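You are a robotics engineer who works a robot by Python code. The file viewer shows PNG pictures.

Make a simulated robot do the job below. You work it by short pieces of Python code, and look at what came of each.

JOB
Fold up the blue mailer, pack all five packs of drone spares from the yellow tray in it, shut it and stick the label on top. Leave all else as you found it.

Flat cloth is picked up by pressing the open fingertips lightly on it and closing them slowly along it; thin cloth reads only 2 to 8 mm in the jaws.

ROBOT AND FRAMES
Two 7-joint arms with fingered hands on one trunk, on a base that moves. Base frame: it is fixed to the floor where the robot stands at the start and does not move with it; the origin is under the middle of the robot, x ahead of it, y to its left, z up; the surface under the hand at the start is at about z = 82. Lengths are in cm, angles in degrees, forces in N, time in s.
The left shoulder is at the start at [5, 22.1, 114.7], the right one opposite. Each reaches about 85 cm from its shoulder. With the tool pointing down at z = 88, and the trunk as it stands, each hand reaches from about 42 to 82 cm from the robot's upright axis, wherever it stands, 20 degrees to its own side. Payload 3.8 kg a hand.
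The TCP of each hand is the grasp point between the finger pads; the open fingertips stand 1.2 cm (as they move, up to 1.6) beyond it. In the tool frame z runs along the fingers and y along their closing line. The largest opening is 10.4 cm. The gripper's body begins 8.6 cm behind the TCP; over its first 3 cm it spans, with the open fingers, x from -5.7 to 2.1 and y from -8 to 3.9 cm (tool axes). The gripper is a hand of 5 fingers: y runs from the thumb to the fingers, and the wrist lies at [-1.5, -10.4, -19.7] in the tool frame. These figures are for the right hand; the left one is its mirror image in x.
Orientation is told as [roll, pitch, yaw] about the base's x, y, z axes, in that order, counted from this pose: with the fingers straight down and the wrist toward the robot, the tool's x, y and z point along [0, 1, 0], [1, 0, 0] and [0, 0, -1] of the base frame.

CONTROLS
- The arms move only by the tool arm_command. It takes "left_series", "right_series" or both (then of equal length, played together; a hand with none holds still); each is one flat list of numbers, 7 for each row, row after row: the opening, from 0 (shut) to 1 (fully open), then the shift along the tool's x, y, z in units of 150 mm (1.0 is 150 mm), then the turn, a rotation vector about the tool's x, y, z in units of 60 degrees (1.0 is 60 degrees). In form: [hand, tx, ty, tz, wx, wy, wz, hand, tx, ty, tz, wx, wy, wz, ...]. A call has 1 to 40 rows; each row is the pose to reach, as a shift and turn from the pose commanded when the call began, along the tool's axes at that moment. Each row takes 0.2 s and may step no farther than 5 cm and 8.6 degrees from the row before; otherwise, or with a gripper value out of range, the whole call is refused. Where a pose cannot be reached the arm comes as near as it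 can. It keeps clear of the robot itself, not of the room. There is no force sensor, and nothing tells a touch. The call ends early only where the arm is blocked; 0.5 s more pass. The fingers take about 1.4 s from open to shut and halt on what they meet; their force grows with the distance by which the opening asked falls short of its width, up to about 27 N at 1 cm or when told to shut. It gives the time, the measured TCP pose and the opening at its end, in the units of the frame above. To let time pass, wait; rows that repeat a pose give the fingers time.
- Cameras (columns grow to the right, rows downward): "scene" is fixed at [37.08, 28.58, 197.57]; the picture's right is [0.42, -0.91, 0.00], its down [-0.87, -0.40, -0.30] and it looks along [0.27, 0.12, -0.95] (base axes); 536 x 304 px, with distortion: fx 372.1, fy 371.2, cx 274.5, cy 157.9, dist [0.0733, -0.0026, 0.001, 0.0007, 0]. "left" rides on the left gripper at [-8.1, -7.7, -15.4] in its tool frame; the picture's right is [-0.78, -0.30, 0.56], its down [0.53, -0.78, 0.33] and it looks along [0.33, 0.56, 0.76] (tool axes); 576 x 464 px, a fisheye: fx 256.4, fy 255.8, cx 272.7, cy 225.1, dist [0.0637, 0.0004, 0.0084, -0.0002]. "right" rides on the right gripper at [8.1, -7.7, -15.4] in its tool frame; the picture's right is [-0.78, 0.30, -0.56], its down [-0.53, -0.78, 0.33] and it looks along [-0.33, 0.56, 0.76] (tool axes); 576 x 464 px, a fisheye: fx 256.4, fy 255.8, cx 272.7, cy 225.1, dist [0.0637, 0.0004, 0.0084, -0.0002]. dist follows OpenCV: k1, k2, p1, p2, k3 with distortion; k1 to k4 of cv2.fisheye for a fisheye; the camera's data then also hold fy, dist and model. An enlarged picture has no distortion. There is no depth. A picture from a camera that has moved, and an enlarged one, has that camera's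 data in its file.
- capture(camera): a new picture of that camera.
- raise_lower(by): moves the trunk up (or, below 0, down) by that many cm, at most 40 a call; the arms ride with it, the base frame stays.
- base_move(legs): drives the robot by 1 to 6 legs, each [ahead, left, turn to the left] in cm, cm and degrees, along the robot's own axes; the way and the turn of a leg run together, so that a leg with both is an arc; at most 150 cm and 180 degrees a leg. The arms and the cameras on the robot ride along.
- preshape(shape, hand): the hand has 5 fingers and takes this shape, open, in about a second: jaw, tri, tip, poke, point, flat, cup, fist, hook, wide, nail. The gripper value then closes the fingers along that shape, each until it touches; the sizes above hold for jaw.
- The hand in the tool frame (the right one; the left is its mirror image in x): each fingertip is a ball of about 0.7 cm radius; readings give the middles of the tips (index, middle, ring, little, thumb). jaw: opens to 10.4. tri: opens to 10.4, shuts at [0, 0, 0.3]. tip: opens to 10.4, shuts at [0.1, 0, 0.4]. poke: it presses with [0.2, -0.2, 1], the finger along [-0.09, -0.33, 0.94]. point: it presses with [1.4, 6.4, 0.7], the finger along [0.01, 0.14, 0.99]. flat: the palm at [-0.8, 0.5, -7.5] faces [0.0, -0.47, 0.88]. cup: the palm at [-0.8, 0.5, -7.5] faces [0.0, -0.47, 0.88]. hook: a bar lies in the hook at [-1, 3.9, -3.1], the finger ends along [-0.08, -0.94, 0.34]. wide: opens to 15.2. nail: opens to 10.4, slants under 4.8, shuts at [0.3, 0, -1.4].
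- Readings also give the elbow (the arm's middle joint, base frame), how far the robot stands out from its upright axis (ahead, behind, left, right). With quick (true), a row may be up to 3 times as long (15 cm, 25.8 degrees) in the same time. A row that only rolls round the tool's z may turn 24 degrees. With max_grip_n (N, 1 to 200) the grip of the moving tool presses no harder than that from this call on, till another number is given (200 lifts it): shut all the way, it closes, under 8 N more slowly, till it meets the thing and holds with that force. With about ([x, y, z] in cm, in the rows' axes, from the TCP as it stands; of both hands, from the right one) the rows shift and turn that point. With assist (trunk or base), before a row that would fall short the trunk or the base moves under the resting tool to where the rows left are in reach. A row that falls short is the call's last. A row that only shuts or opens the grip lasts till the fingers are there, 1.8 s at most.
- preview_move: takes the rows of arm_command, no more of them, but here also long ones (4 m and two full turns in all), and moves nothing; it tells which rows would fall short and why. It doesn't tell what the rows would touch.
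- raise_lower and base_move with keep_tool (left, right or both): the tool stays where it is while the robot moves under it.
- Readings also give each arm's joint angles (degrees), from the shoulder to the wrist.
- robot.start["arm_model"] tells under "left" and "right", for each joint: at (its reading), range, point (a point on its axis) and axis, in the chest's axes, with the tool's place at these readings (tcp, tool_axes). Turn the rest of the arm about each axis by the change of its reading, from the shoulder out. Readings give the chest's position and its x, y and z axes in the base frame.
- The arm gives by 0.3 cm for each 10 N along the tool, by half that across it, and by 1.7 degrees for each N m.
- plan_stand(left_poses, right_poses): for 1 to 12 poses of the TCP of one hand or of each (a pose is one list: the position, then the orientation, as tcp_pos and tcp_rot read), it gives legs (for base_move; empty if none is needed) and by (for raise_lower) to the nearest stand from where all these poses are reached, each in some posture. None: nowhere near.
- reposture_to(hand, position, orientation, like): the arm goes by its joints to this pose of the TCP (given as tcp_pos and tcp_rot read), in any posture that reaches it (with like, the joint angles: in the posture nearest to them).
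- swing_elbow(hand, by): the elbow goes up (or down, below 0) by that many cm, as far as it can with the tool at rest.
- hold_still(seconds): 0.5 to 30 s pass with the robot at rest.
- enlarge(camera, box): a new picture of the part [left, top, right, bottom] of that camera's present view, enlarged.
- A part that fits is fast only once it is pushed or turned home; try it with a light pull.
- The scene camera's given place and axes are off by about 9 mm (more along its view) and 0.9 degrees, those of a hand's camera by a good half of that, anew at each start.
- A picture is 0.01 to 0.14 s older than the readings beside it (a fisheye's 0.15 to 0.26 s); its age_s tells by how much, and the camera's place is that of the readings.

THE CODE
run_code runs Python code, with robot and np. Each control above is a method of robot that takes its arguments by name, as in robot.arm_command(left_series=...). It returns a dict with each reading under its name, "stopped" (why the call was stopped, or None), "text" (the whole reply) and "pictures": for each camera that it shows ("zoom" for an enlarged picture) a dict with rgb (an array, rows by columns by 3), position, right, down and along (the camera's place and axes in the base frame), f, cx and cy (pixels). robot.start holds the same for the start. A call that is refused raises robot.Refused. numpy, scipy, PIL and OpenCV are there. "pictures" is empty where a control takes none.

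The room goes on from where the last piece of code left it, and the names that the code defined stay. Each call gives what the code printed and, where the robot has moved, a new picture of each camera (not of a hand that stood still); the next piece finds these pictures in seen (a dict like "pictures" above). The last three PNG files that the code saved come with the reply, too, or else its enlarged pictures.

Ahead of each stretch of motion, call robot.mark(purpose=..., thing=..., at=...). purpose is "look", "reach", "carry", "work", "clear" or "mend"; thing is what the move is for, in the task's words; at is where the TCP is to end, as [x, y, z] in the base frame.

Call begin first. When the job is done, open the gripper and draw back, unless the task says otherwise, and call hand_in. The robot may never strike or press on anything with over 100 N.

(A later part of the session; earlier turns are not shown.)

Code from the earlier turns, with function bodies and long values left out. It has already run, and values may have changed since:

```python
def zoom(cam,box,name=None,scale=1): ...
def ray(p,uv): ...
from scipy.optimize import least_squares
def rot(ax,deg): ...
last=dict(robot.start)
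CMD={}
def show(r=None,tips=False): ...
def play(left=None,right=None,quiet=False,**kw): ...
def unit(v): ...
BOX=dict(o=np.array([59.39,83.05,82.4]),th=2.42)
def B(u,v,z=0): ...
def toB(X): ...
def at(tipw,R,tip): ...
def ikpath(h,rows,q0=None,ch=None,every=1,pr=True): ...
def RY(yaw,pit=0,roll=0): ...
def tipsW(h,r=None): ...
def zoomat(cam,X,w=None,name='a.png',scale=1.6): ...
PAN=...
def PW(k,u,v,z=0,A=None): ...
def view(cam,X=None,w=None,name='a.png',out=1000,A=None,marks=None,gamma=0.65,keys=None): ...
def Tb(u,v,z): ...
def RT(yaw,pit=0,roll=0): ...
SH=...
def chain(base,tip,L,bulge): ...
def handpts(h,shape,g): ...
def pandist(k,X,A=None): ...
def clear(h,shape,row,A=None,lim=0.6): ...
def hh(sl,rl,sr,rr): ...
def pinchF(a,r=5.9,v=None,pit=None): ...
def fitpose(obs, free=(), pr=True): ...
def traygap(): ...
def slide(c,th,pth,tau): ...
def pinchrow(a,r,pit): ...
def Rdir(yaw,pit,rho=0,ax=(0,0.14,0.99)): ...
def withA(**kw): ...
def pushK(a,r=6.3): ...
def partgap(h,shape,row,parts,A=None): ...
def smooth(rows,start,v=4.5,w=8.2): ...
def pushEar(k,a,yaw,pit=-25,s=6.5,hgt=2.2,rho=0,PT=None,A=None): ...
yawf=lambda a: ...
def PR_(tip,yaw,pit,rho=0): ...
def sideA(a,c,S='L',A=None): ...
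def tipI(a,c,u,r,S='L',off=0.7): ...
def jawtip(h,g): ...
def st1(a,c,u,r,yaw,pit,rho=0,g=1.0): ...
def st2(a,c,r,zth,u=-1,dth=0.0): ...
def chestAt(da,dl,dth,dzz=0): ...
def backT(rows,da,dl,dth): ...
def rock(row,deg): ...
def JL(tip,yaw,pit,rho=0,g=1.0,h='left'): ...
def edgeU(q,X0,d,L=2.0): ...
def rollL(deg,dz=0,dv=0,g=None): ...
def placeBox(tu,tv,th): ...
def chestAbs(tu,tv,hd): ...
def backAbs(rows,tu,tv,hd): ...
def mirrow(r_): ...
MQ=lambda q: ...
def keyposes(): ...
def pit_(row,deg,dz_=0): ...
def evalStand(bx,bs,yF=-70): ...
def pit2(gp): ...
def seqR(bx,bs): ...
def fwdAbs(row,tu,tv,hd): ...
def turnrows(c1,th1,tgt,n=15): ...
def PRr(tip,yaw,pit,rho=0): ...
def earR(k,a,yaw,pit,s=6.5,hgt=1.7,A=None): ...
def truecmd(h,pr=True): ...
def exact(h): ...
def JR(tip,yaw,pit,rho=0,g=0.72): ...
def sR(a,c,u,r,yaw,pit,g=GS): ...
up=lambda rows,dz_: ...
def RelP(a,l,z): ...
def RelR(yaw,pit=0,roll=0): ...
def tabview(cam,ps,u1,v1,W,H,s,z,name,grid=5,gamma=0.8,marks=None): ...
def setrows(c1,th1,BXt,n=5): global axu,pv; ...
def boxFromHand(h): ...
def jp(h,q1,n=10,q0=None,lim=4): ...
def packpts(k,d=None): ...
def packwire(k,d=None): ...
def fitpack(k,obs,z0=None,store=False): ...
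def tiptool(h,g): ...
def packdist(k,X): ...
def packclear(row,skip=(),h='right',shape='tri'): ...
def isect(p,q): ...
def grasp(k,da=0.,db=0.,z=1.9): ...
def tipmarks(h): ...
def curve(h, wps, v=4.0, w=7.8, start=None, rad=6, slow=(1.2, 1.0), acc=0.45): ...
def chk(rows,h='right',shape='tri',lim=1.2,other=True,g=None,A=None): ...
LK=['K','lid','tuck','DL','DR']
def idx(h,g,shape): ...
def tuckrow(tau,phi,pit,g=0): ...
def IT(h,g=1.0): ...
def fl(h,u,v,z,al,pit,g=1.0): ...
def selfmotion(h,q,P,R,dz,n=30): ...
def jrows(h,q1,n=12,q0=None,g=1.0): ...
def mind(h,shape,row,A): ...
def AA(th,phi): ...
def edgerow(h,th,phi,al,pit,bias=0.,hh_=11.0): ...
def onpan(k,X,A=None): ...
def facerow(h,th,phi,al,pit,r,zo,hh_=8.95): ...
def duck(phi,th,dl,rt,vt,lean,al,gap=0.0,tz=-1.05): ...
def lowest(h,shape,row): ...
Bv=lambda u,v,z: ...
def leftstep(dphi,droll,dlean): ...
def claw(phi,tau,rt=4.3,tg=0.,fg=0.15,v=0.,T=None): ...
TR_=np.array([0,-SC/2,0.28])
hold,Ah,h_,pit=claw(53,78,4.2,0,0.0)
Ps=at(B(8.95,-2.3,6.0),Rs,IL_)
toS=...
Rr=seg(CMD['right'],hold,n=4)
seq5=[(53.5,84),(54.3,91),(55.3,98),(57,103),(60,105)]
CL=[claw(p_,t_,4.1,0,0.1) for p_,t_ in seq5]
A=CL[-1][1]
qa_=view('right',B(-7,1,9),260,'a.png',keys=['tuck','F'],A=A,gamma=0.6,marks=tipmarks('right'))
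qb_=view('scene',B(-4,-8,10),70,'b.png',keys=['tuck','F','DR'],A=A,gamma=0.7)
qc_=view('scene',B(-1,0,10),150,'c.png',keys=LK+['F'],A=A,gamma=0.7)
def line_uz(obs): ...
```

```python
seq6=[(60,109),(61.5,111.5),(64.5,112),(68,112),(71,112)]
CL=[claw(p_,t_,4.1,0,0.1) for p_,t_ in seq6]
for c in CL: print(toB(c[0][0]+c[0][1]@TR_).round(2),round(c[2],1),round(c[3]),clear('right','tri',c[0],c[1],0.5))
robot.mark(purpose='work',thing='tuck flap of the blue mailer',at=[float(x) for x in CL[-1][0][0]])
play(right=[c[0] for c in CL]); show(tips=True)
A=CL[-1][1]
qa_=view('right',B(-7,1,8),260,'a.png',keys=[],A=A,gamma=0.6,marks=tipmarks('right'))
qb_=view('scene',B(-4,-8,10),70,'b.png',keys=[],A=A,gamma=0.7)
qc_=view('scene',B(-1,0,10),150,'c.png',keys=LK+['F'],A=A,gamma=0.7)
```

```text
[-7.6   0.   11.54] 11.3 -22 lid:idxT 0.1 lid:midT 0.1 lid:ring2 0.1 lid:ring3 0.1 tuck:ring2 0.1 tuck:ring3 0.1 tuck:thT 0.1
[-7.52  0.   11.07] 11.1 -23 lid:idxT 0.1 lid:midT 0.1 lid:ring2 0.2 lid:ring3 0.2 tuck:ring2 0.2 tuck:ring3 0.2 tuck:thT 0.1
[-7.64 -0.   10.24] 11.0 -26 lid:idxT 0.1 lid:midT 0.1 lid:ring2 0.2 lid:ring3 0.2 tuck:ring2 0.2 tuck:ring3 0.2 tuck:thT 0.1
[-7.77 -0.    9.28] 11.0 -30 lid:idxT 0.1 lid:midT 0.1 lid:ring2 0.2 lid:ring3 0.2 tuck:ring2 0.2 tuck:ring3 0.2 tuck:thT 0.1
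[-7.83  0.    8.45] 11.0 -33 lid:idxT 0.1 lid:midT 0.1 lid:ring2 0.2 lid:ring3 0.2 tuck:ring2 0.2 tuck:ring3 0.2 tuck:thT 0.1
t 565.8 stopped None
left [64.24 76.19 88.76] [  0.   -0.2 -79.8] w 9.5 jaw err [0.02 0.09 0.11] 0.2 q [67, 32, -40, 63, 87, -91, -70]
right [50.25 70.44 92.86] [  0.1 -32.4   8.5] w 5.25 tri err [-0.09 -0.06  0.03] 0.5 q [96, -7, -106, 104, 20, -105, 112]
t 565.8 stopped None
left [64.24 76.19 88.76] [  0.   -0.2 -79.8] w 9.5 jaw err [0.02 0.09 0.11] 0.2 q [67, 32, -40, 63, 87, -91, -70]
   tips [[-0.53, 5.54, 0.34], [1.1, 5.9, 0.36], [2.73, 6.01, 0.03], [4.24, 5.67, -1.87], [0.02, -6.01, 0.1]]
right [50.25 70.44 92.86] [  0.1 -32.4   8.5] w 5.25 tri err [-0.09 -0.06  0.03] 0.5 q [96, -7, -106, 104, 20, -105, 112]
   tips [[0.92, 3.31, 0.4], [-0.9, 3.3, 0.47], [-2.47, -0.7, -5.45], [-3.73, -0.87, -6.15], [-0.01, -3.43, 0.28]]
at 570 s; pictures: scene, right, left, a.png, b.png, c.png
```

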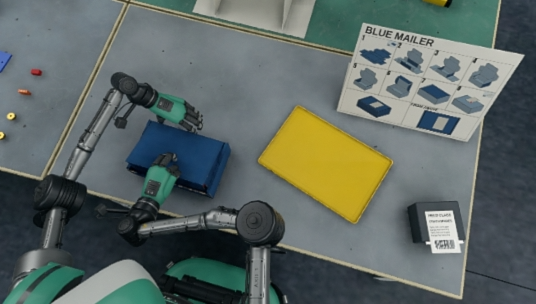

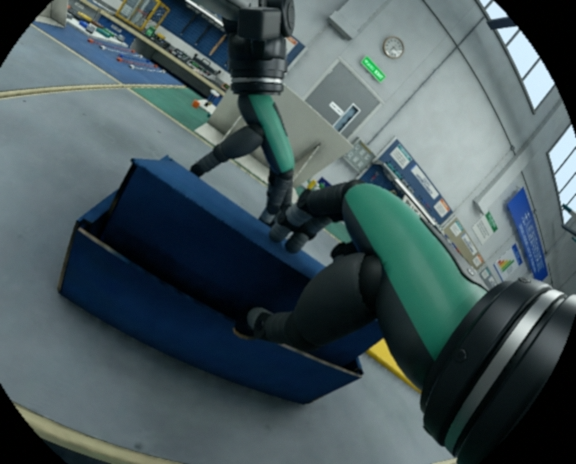

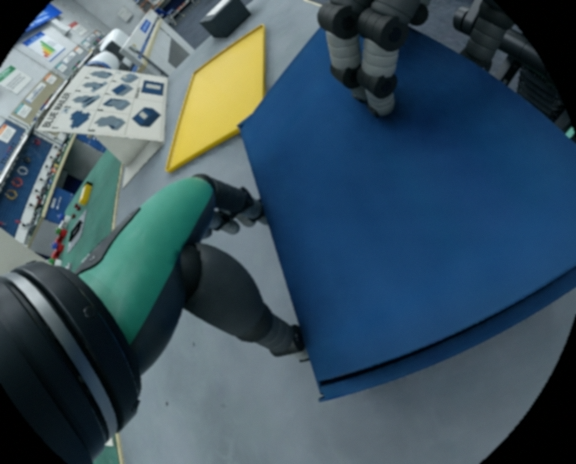

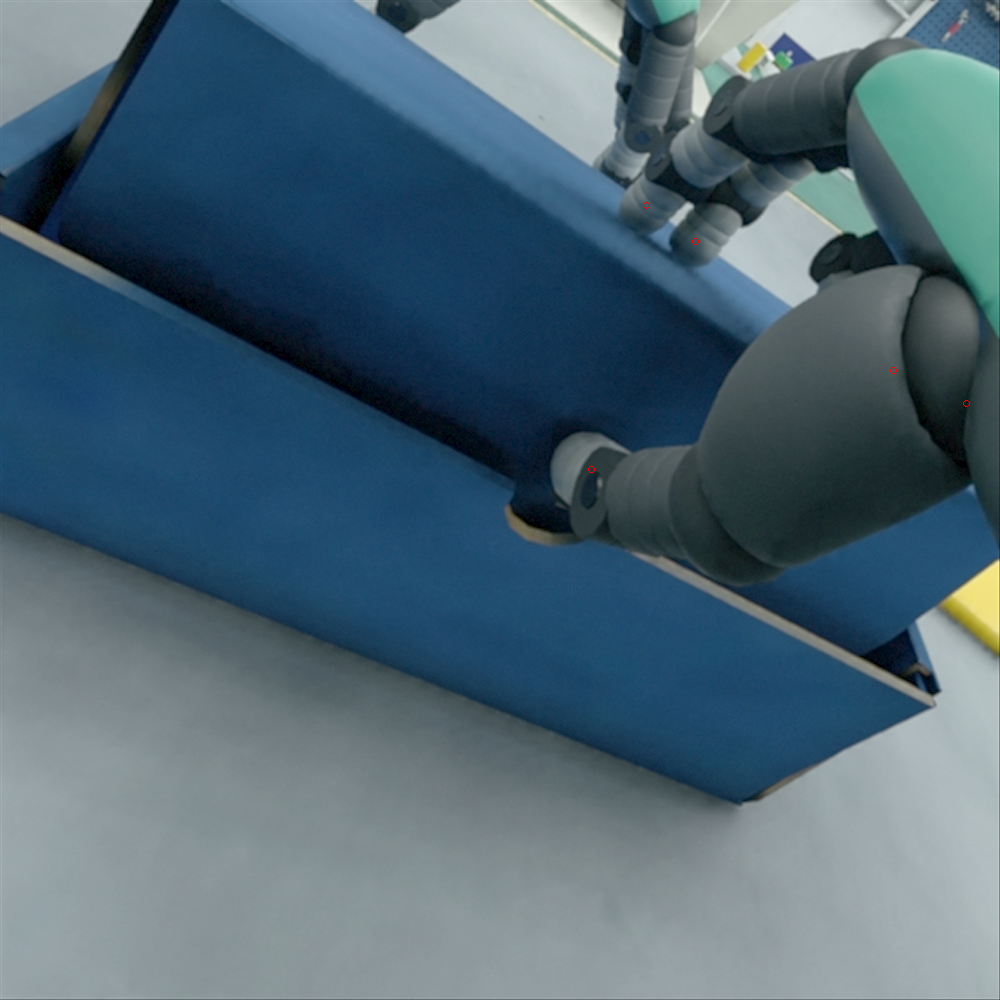

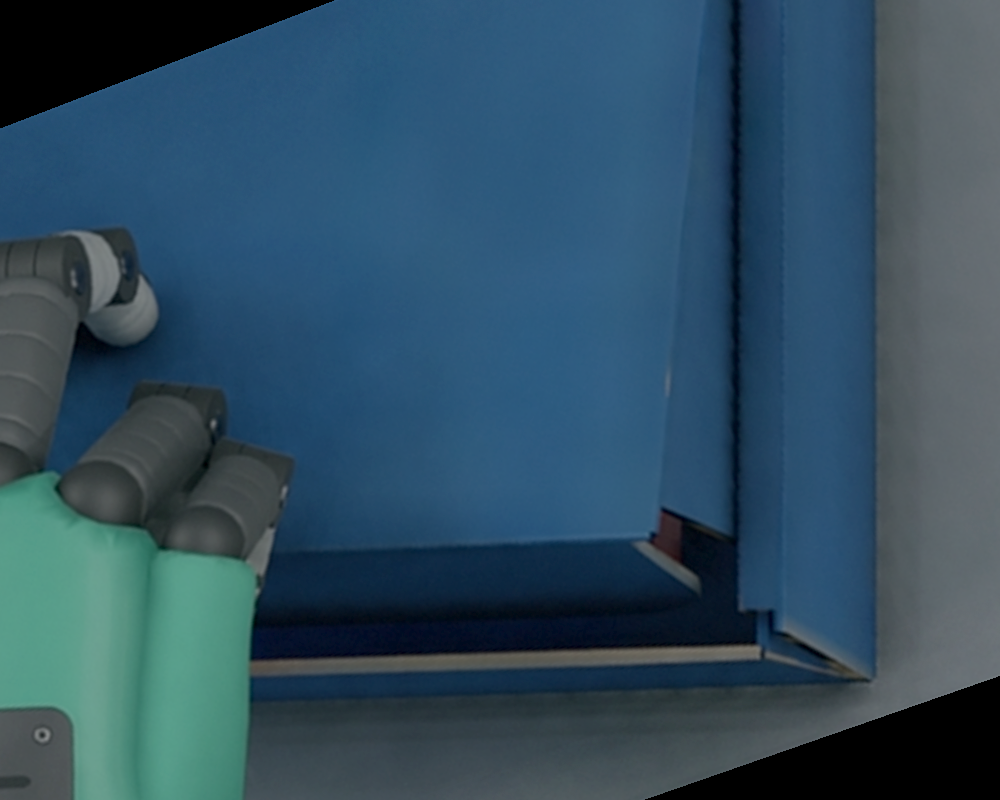

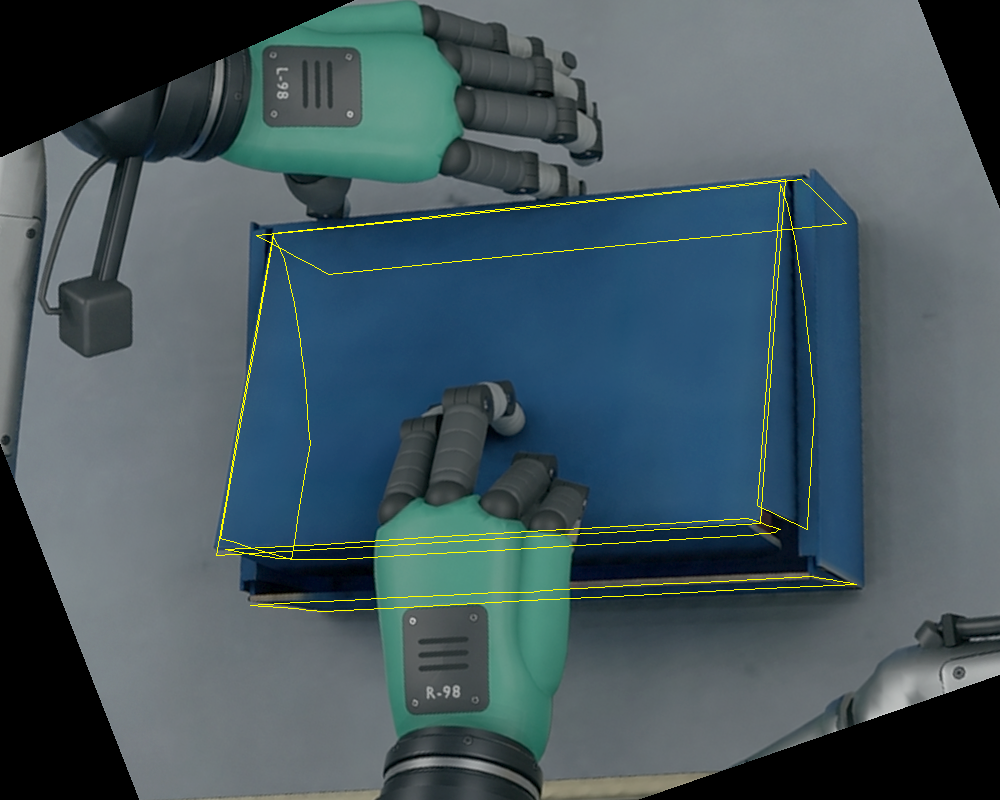

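```python
import inspect
print(PAN['lid'],PAN['tuck'],PAN['F'],PAN['DL'])
for h in ('left','right'): print(h, toB(tipsW(h)).round(2))
```

```text
('K', (15.95, 0), (1, 0), [(15.95, 11.75), (31.95, 11.75), (31.95, -11.75), (15.95, -11.75)]) ('lid', (31.95, 0), (1, 0), [(31.95, 11.25), (37, 11.25), (38.4, 10.6), (39.05, 9.2), (39.05, -9.2), (38.4, -10.6), (37, -11.25), (31.95, -11.25)]) ('base', (-8.15, 0), (-1, 0), [(-8.15, 12.5), (-15.9, 12.5), (-15.9, 1.08), (-14.85, 0), (-15.9, -1.08), (-15.9, -12.5), (-8.15, -12.5)]) ('lid', (0, 11.75), (0, 1), [(31.25, 11.75), (28.85, 18.6), (23, 18.6), (20, 16.7), (17.9, 14.8), (16.6, 13.1), (16.25, 11.75)])
left [[ 9.04 -1.9   6.09]
 [10.69 -2.2   6.07]
 [12.32 -2.25  6.4 ]
 [13.82 -1.85  8.3 ]
 [ 9.18  9.66  6.29]]
right [[-2.28  0.89 11.95]
 [-2.24 -0.93 11.88]
 [-8.78 -2.55 14.73]
 [-9.29 -3.82 15.23]
 [-8.03 -0.08  8.44]]
at 570 s; pictures: none, as the robot has not moved
```

```python
from PIL import Image
for c in ('scene','left','right'):
    p=robot.capture(camera=c)['pictures'][c]
    Image.fromarray(p['rgb']).resize((p['rgb'].shape[1]*3//2,p['rgb'].shape[0]*3//2),Image.LANCZOS).save(c+'.png')
```

```text
at 573 s; pictures: scene.png, left.png, right.png
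```

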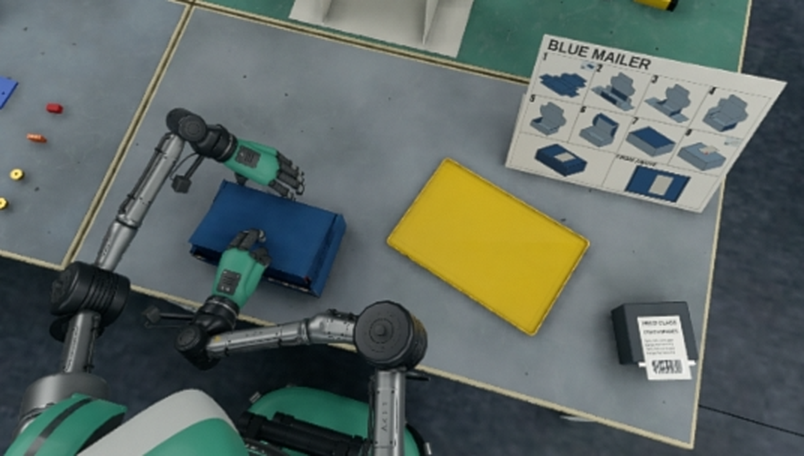

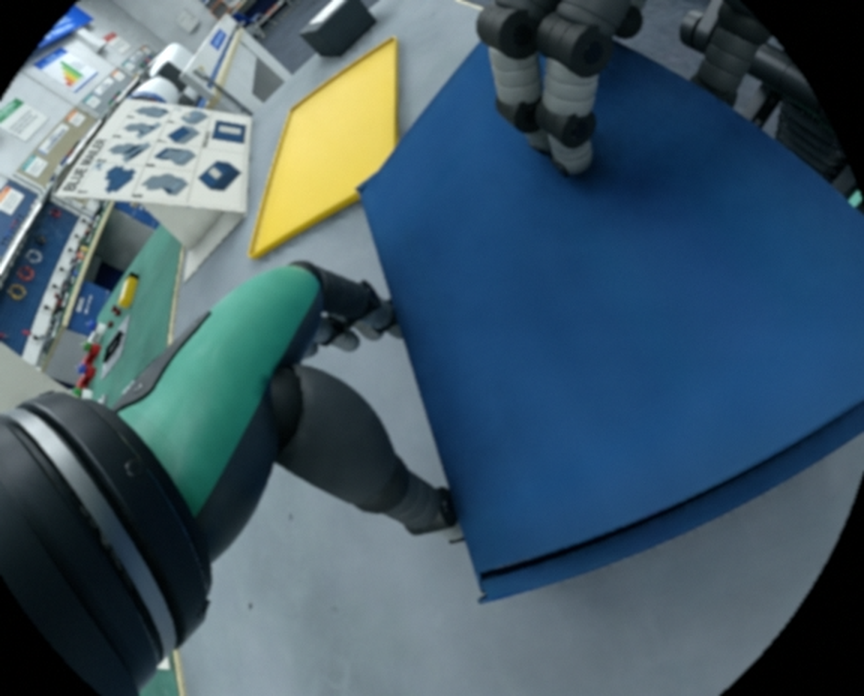

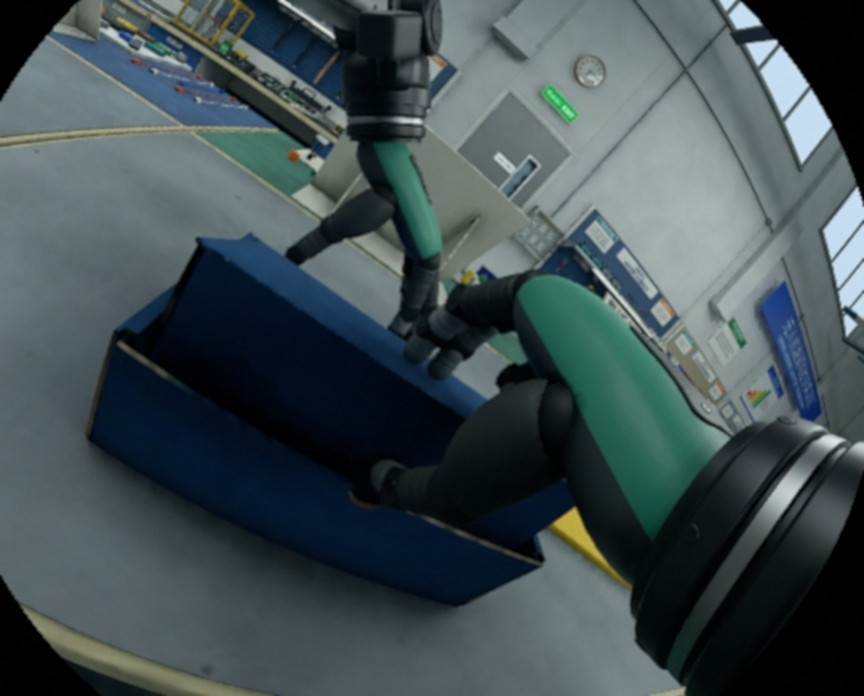

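```python
print({k:np.round(v,2).tolist() for k,v in SH['tri'].items()})
print(last['right_fingertips'], last['right_grip_width'])
def tri_tips(g):
    ks=sorted(SH['tri']); A=np.array([SH['tri'][k] for k in ks],float)
    t=np.array([[np.interp(g,ks,A[:,i,j]) for j in range(3)] for i in range(5)]); return t
for g in (0.5,0.6,0.65,0.7): print(g,tri_tips(g)[[0,1,4]].round(2).tolist())
A=withA(lid=71,tuck=104)
for phi in (70,71,73,80,90,92): print(phi,toB(PW('lid',15.95+11,0,-0.98,withA(lid=phi))).round(2),toB(PW('lid',31.95,0,0,withA(lid=phi))).round(2))
view('right',B(-8,0,8),260,'a.png',A=A,keys=['lid','tuck','F'],gamma=0.5)
view('scene',B(0,0,6),130,'b.png',A=A,keys=['lid','tuck','F','SR','SL'],gamma=0.6)
```

```text
{1: [[0.9, 5.9, 0.3], [-0.9, 5.9, 0.44], [-2.45, -0.65, -5.4], [-3.7, -0.76, -6.1], [0.0, -5.9, 0.2]], 0: [[0.9, 0.7, 0.35], [-0.9, 0.7, 0.4], [-2.45, -0.65, -5.4], [-3.7, -0.76, -6.1], [0.0, -0.75, 0.3]]}
[[0.92, 3.31, 0.4], [-0.9, 3.3, 0.47], [-2.47, -0.7, -5.45], [-3.73, -0.87, -6.15], [-0.01, -3.43, 0.28]] 5.25
0.5 [[0.9, 3.3, 0.32], [-0.9, 3.3, 0.42], [0.0, -3.32, 0.25]]
0.6 [[0.9, 3.82, 0.32], [-0.9, 3.82, 0.42], [0.0, -3.84, 0.24]]
0.65 [[0.9, 4.08, 0.32], [-0.9, 4.08, 0.43], [0.0, -4.1, 0.24]]
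0.7 [[0.9, 4.34, 0.32], [-0.9, 4.34, 0.43], [0.0, -4.36, 0.23]]
70 [-2.11 -0.   12.03] [-7.16  0.   12.74]
71 [-2.19 -0.   11.86] [-7.25 -0.   12.47]
73 [-2.33  0.   11.5 ] [-7.4   0.   11.93]
80 [-2.72  0.   10.21] [-7.81  0.   10.02]
90 [-3.   -0.    8.31] [-7.98  0.    7.24]
92 [-3.02  0.    7.92] [-7.96  0.    6.68]
at 574 s; pictures: a.png, b.png
```

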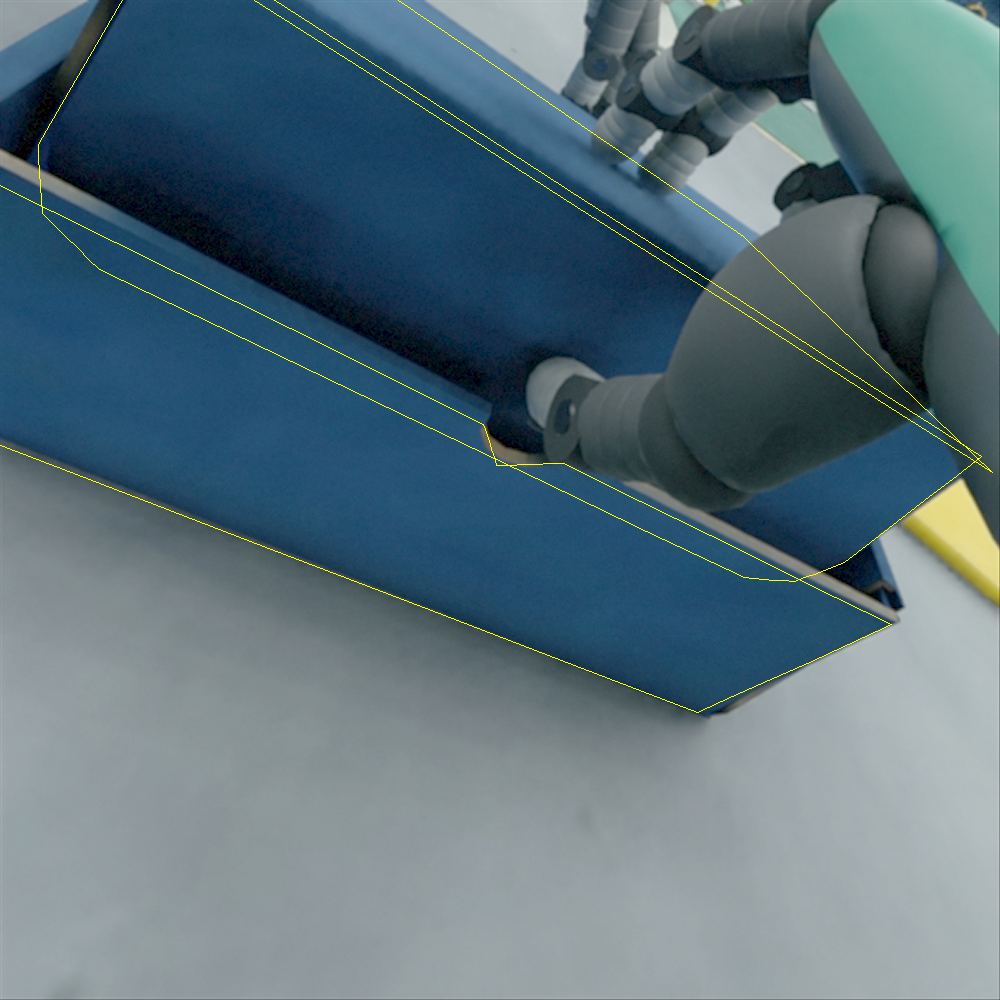

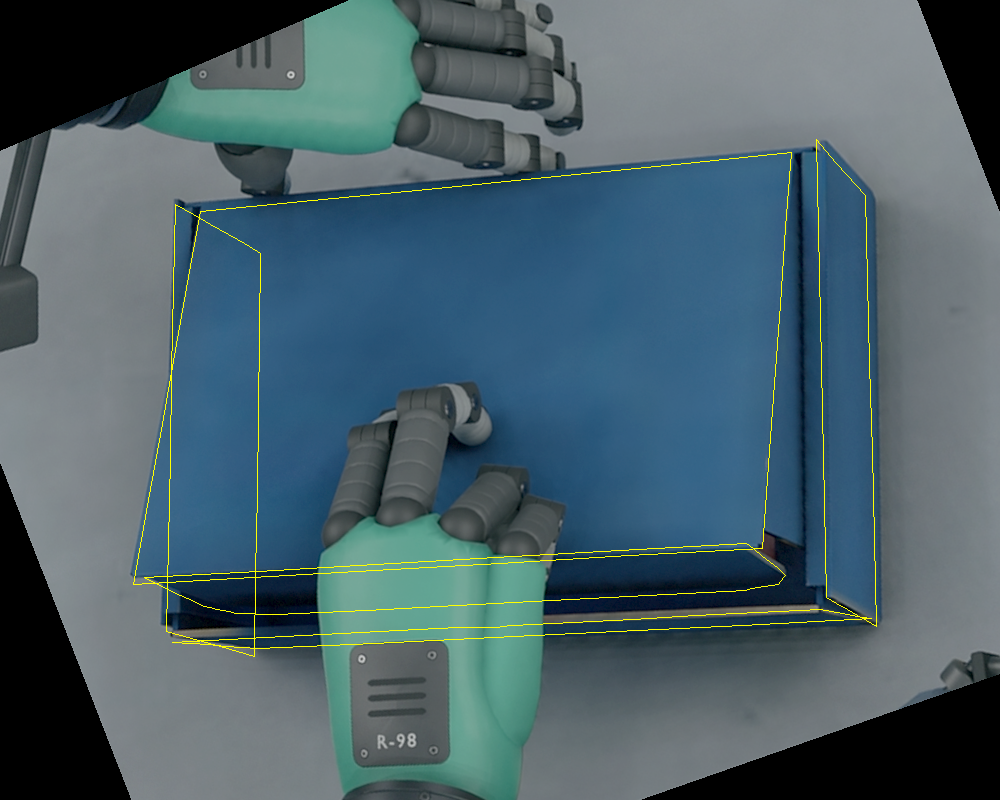

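```python
print(toB(PW('tuck',39.05,0,0,withA(lid=89,tuck=90))).round(2))
def FT(F,T):
    d=toB(F)-toB(T); D=np.hypot(d[0],d[2]); g=0.5+(D-6.66)/10.38
    fr=np.array([0,3.33+(g-.5)*5.2,0.42]); tr=np.array([0,-3.33-(g-.5)*5.18,0.26])
    pit=-np.degrees(np.arctan2(d[2],d[0]))-np.degrees(np.arctan2((fr-tr)[2],(fr-tr)[1])); R_=RY(0,pit)
    return [at(F,R_,fr),R_,float(g)],pit
c=CMD['right']; F0=c[0]+c[1]@np.array([0,3.33,0.42]); T0=c[0]+c[1]@np.array([0,-3.33,.26]); print(toB(F0),toB(T0))
def Fl(phi,h=11.0): return PW('lid',15.95+h,0,-0.98,withA(lid=phi))
d0=F0-Fl(71); print(toB(F0)-toB(Fl(71)))
rows=[]
for k,(phi,tu,tz) in enumerate([(71.3,-8.4,8.55),(72,-9.0,8.55),(73.5,-9.55,8.3),(75.5,-9.8,7.8),(78,-9.9,7.3),(80,-9.9,6.9)]):
    r_,pit=FT(Fl(phi)+d0*max(0,1-k/4)+ (B(0.1,0,0)-B(0,0,0))*min(1,k/4),B(tu,0,tz)); rows.append(r_)
    print(phi,round(pit,1),round(r_[2],2),clear('right','tri',r_,A=withA(lid=phi,tuck=100),lim=0.5))
ikpath('right',rows)
robot.mark(purpose='work',thing='mailer lid',at=rows[-1][0].tolist())
r=play(right=rows); print(toB(tipsW('right')).round(2))
A=withA(lid=80,tuck=97)
view('right',None,None,'a.png',A=A,keys=[],gamma=0.55)
view('scene',B(0,0,6),130,'b.png',A=A,keys=['lid','F','SR','SL'],gamma=0.6)
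```

```text
[-7.85  0.    0.56]
[-2.16 -0.   11.93] [-7.85  0.    8.46]
[0.03 0.   0.07]
71.3 -29.5 0.54 lid:idxT 0.1 lid:midT 0.1 lid:ring2 0.3 lid:ring3 0.3 tuck:ring2 0.3 tuck:ring3 0.3 tuck:thT -0.2
72 -26.4 0.58 lid:idxT 0.1 lid:midT 0.0 lid:ring2 0.5 lid:ring3 0.5 tuck:ring2 0.5 tuck:ring3 0.5 tuck:thT 0.4
73.5 -24.6 0.62 lid:idxT 0.1 lid:midT 0.0
75.5 -24.9 0.64 lid:idxT 0.1 lid:midT 0.0
78 -25.1 0.64 F:thT 0.4 lid:idxT 0.1 lid:midT -0.0
80 -25.6 0.63 F:thT 0.3 lid:idxT 0.1 lid:midT -0.0
right max err 0.00 end q [84, -4, -97, 103, 14, -107, 102] elbow [ 44.57  36.12 106.7 ]
t 575.8 stopped None
left [64.28 76.09 88.71] [  0.   -0.2 -79.8] w 10.11 jaw err [ 0.06 -0.01  0.06] 0.2 q [67, 32, -40, 64, 87, -91, -69]
right [49.17 70.28 91.32] [ -0.1 -25.7   8.2] w 6.74 tri err [ 0.04 -0.05  0.11] 0.1 q [85, -4, -97, 103, 15, -107, 102]
[[ -2.53   0.82  10.45]
 [ -2.53  -0.97  10.38]
 [ -9.37  -2.52  13.58]
 [ -9.83  -3.78  14.14]
 [-10.04  -0.12   7.  ]]
at 576 s; pictures: scene, right, left, a.png, b.png
```

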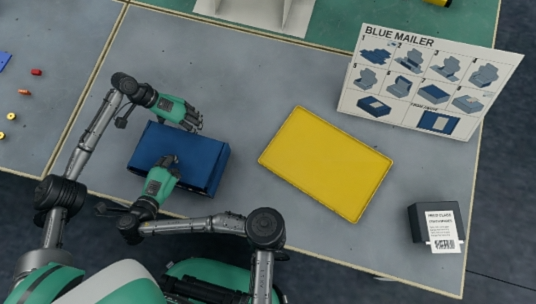

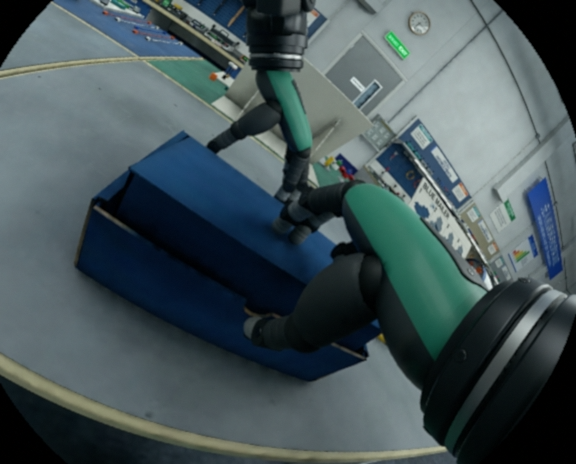

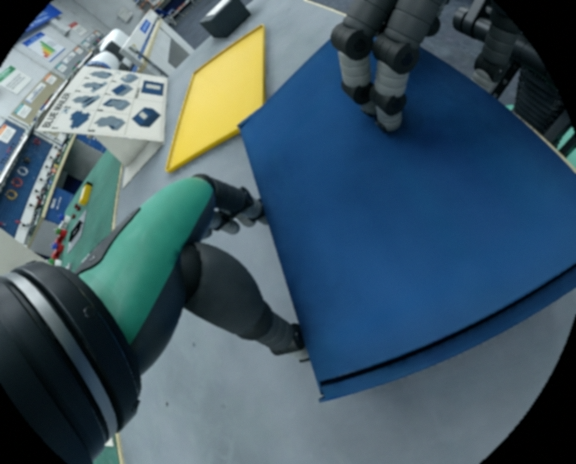

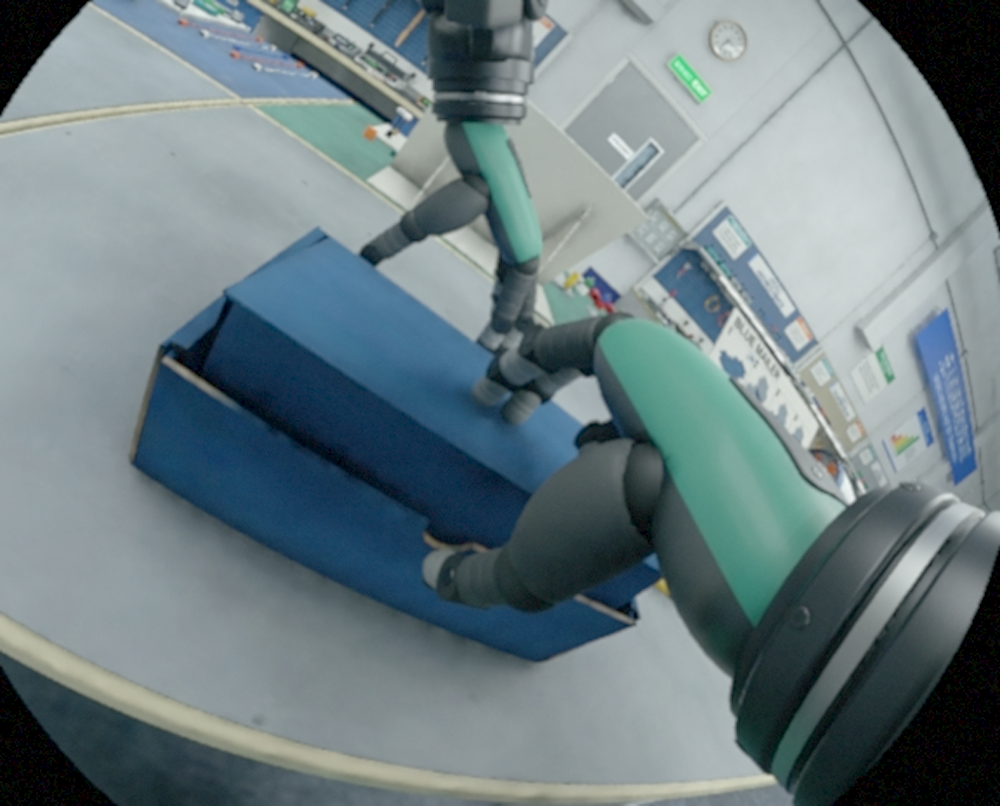

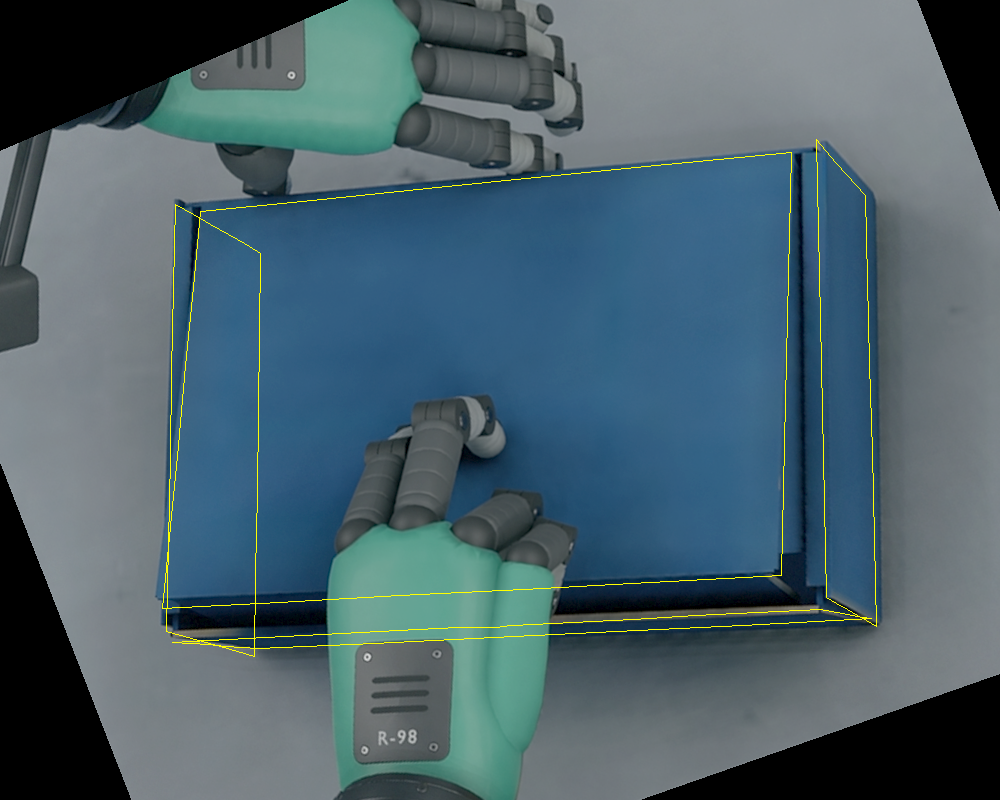

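```python
du=B(0.1,0,0)-B(0,0,0)
rows=[]
for k,(phi,tu,tz) in enumerate([(82.5,-9.85,6.45),(85,-9.8,5.95),(87,-9.75,5.55),(88.5,-9.7,5.3),(89.7,-9.7,5.05),(90.6,-9.7,4.9)]):
    r_,pit=FT(Fl(phi)+du,B(tu,0,tz)); rows.append(r_)
    print(phi,round(pit,1),round(r_[2],2),toB(Fl(phi)).round(2),clear('right','tri',r_,A=withA(lid=phi,tuck=92),lim=0.5))
g_=CMD['right'][2]
for r_ in rows: r_[2]=g_
ikpath('right',rows)
robot.mark(purpose='work',thing='mailer lid',at=rows[-1][0].tolist())
r=play(right=rows); print(toB(tipsW('right')).round(2))
A=withA(lid=89,tuck=90)
view('right',None,None,'a.png',A=A,keys=[],gamma=0.55)
view('left',None,None,'c.png',A=A,keys=[],gamma=0.55)
view('scene',B(0,0,6),130,'b.png',A=A,keys=[],gamma=0.6)
```

```text
82.5 -25.9 0.61 [-2.82  0.    9.74] F:thT 0.3 lid:idxT 0.1 lid:midT -0.0
85 -26.5 0.6 [-2.9  -0.    9.26] F:thT 0.3 lid:idxT 0.1 lid:midT -0.0
87 -27.0 0.6 [-2.95  0.    8.88] F:thT 0.3 lid:idxT 0.1 lid:midT 0.0
88.5 -27.0 0.59 [-2.98  0.    8.59] F:thT 0.2 lid:idxT 0.1 lid:midT -0.0
89.7 -27.2 0.59 [-3.   -0.    8.36] F:thT 0.2 lid:idxT 0.1 lid:midT -0.0
90.6 -27.1 0.59 [-3.01  0.    8.19] F:thT 0.3 lid:idxT 0.1 lid:midT -0.0
right max err 0.00 end q [29, -11, -67, 102, -44, -92, 57] elbow [27.29 36.65 88.13]
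t 577.3 stopped None
left [64.25 76.05 88.66] [  0.   -0.2 -79.9] w 10.17 jaw err [ 0.03 -0.05  0.01] 0.2 q [67, 32, -40, 64, 87, -91, -70]
right [49.2  70.29 89.29] [  0.2 -26.9   7.8] w 6.59 tri err [ 0.12 -0.03  0.09] 0.4 q [74, -4, -95, 102, 2, -107, 96]
[[-2.6   0.87  8.4 ]
 [-2.63 -0.84  8.36]
 [-9.45 -2.52 11.48]
 [-9.92 -3.78 12.02]
 [-9.96 -0.09  4.89]]
at 577 s; pictures: scene, right, a.png, c.png, b.png
```

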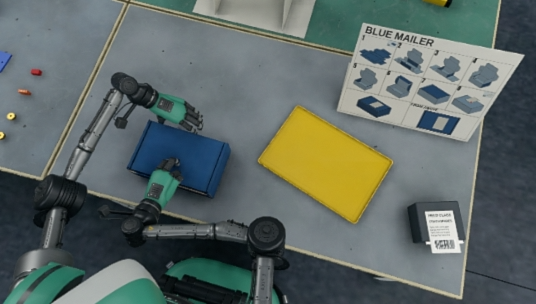

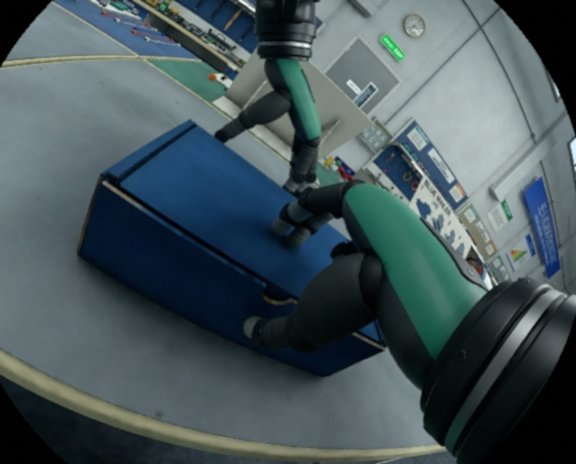

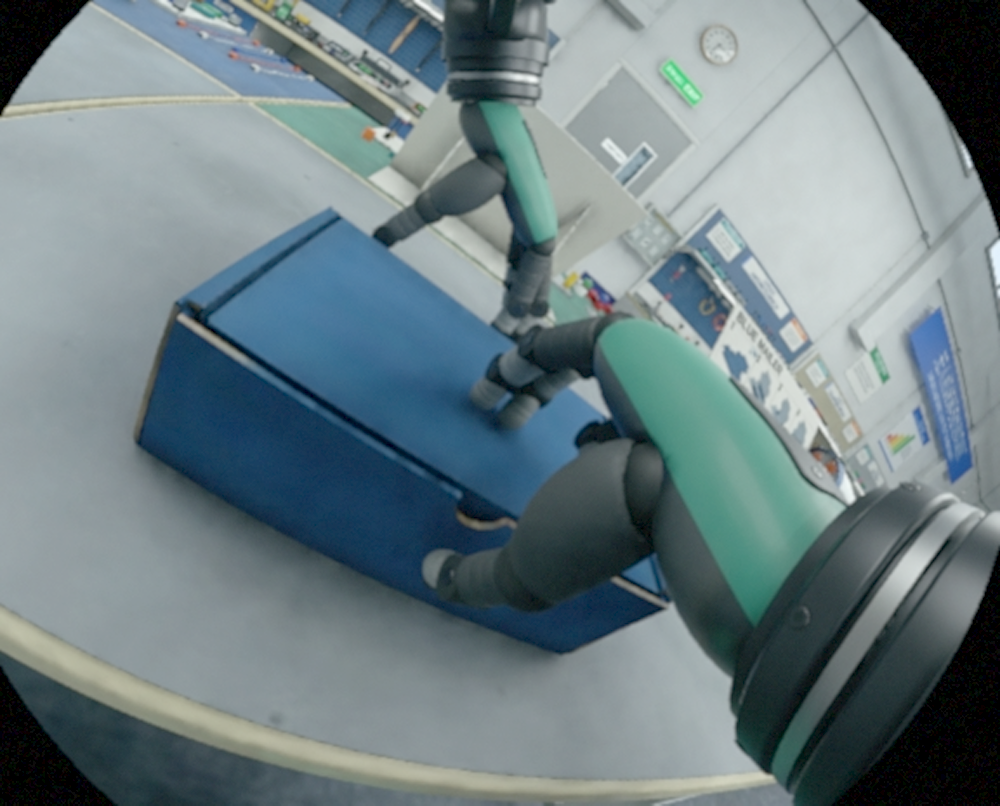

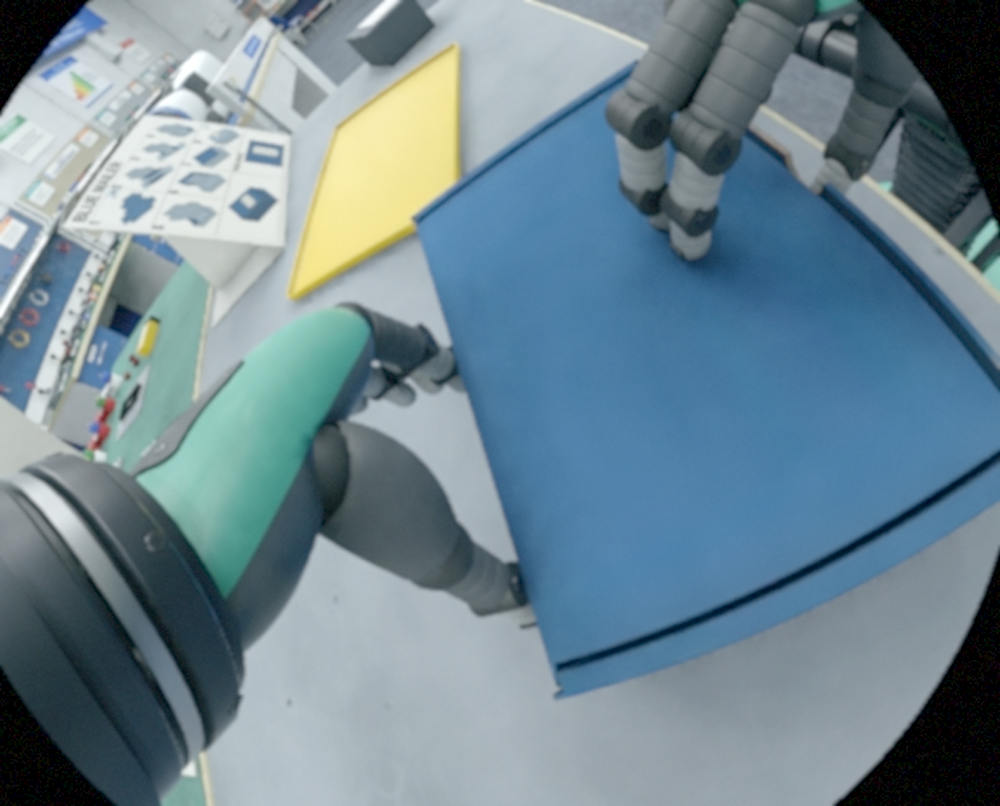

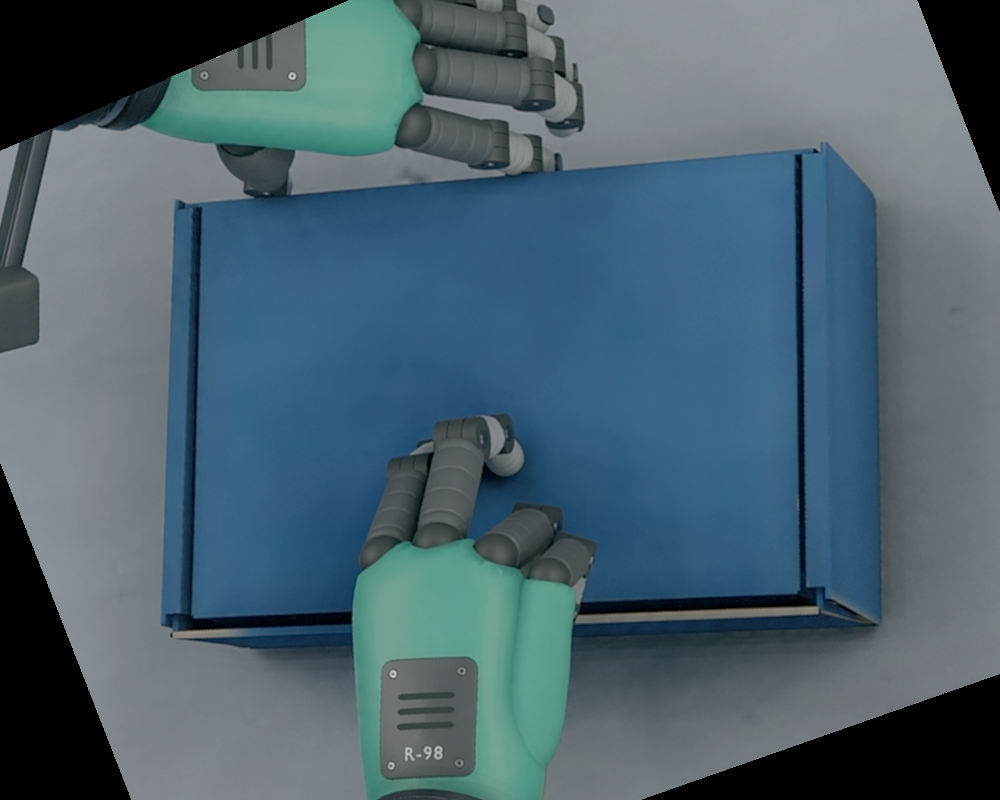

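```python
c=CMD['right']; F0=c[0]+c[1]@np.array([0,3.33+(c[2]-.5)*5.2,0.42]); print(toB(F0))
rows=[]
for tu,tz in [(-9.6,5.1),(-9.3,5.2),(-9.0,5.3),(-9.0,5.3)]:
    r_,pit=FT(F0,B(tu,0,tz)); rows.append(r_); print(round(pit,1),round(r_[2],3))
robot.mark(purpose='work',thing='mailer front wall',at=rows[-1][0].tolist())
r=play(right=rows); print(toB(tipsW('right')).round(2)); print(toB(tipsW('left')).round(2))
view('scene',B(0,0,6),130,'b.png',A=A,keys=[],gamma=0.6)
view('scene',Tb(17,-91,8),90,'a.png',A=A,keys=[],gamma=0.9)
```

```text
[-2.71  0.    8.29]
-26.1 0.59
-26.4 0.56
-26.7 0.53
-26.7 0.53
t 578.6 stopped None
left [64.24 76.07 88.69] [  0.1  -0.1 -79.7] w 9.8 jaw err [ 0.02 -0.03  0.04] 0.2 q [67, 32, -40, 64, 87, -91, -69]
right [49.27 70.33 89.6 ] [  0.  -26.7   8.2] w 4.68 tri err [-0.26 -0.06  0.15] 0.1 q [74, -4, -94, 102, 2, -107, 94]
[[-3.4   0.8   8.32]
 [-3.61 -0.91  8.26]
 [-9.69 -2.57 12.4 ]
 [-9.89 -3.6  12.95]
 [-9.1  -0.01  5.42]]
[[ 9.01 -1.41  5.74]
 [10.68 -2.32  5.99]
 [12.31 -2.37  6.33]
 [13.81 -1.97  8.23]
 [ 9.16  9.4   6.18]]
at 582 s; pictures: scene, right, left, b.png, a.png
```

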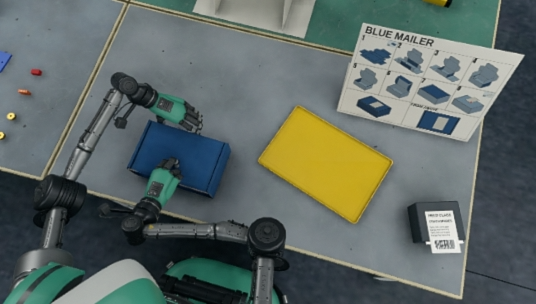

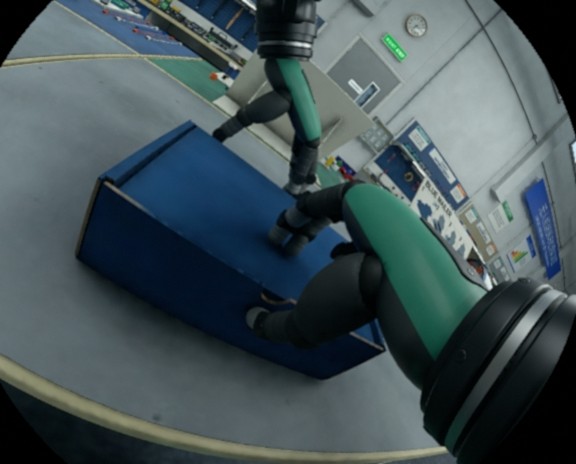

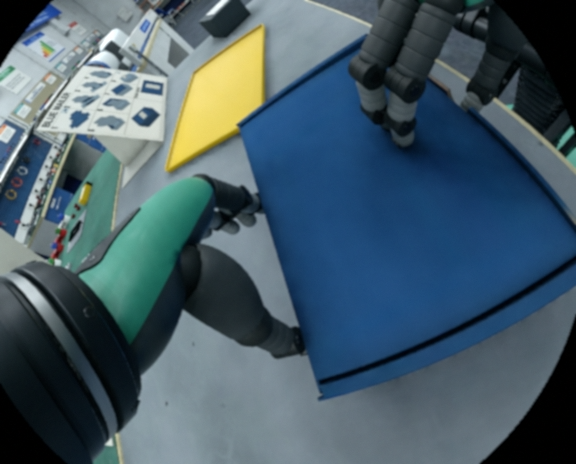

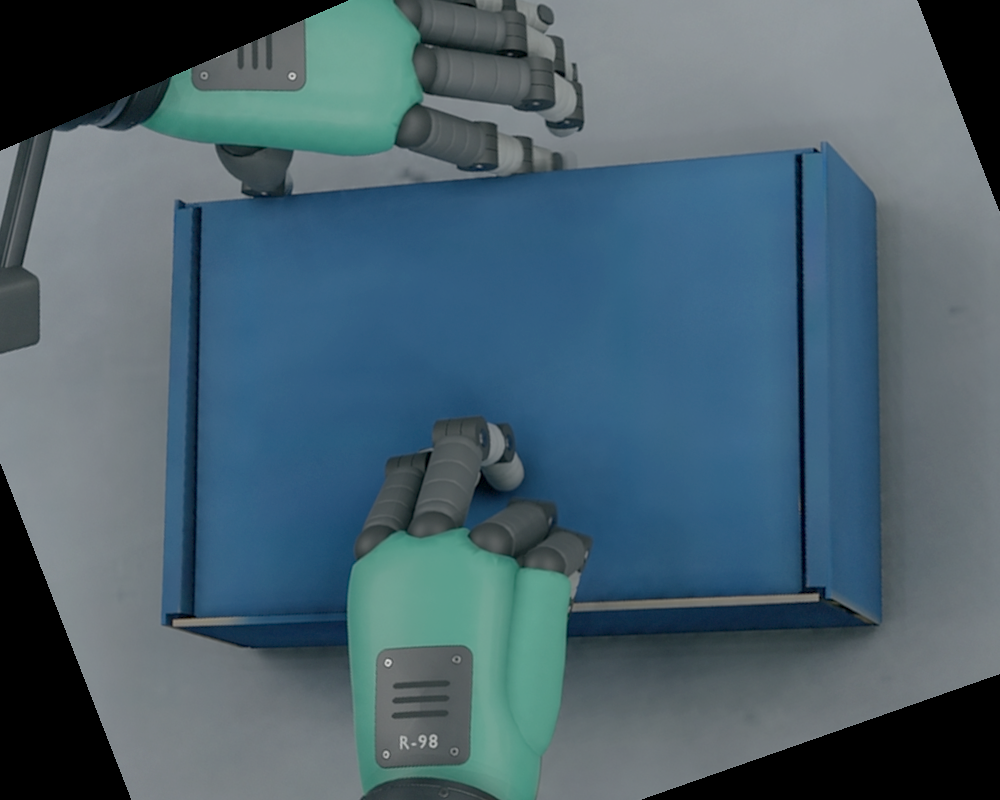

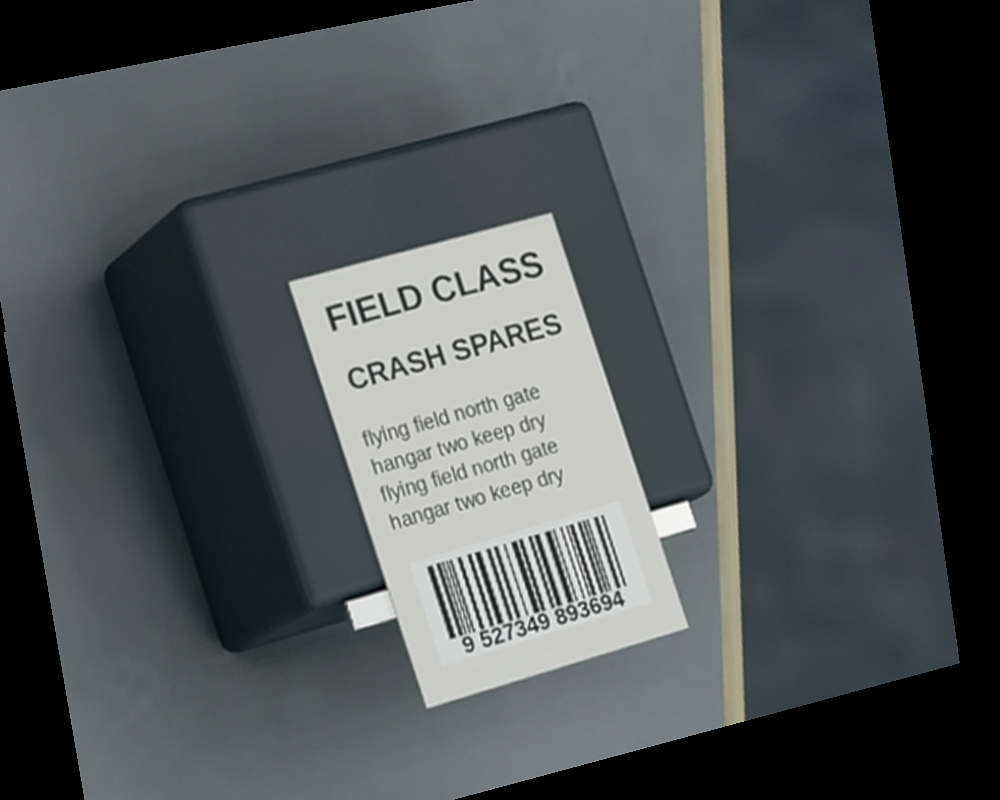

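```python
zs=zoom('scene',[390,88,480,139],'a.png',1.9)
zl=zoomat('left',Tb(19,-91,6),96,'b.png',1.7)
```

```text
at 584 s; pictures: a.png, b.png
```

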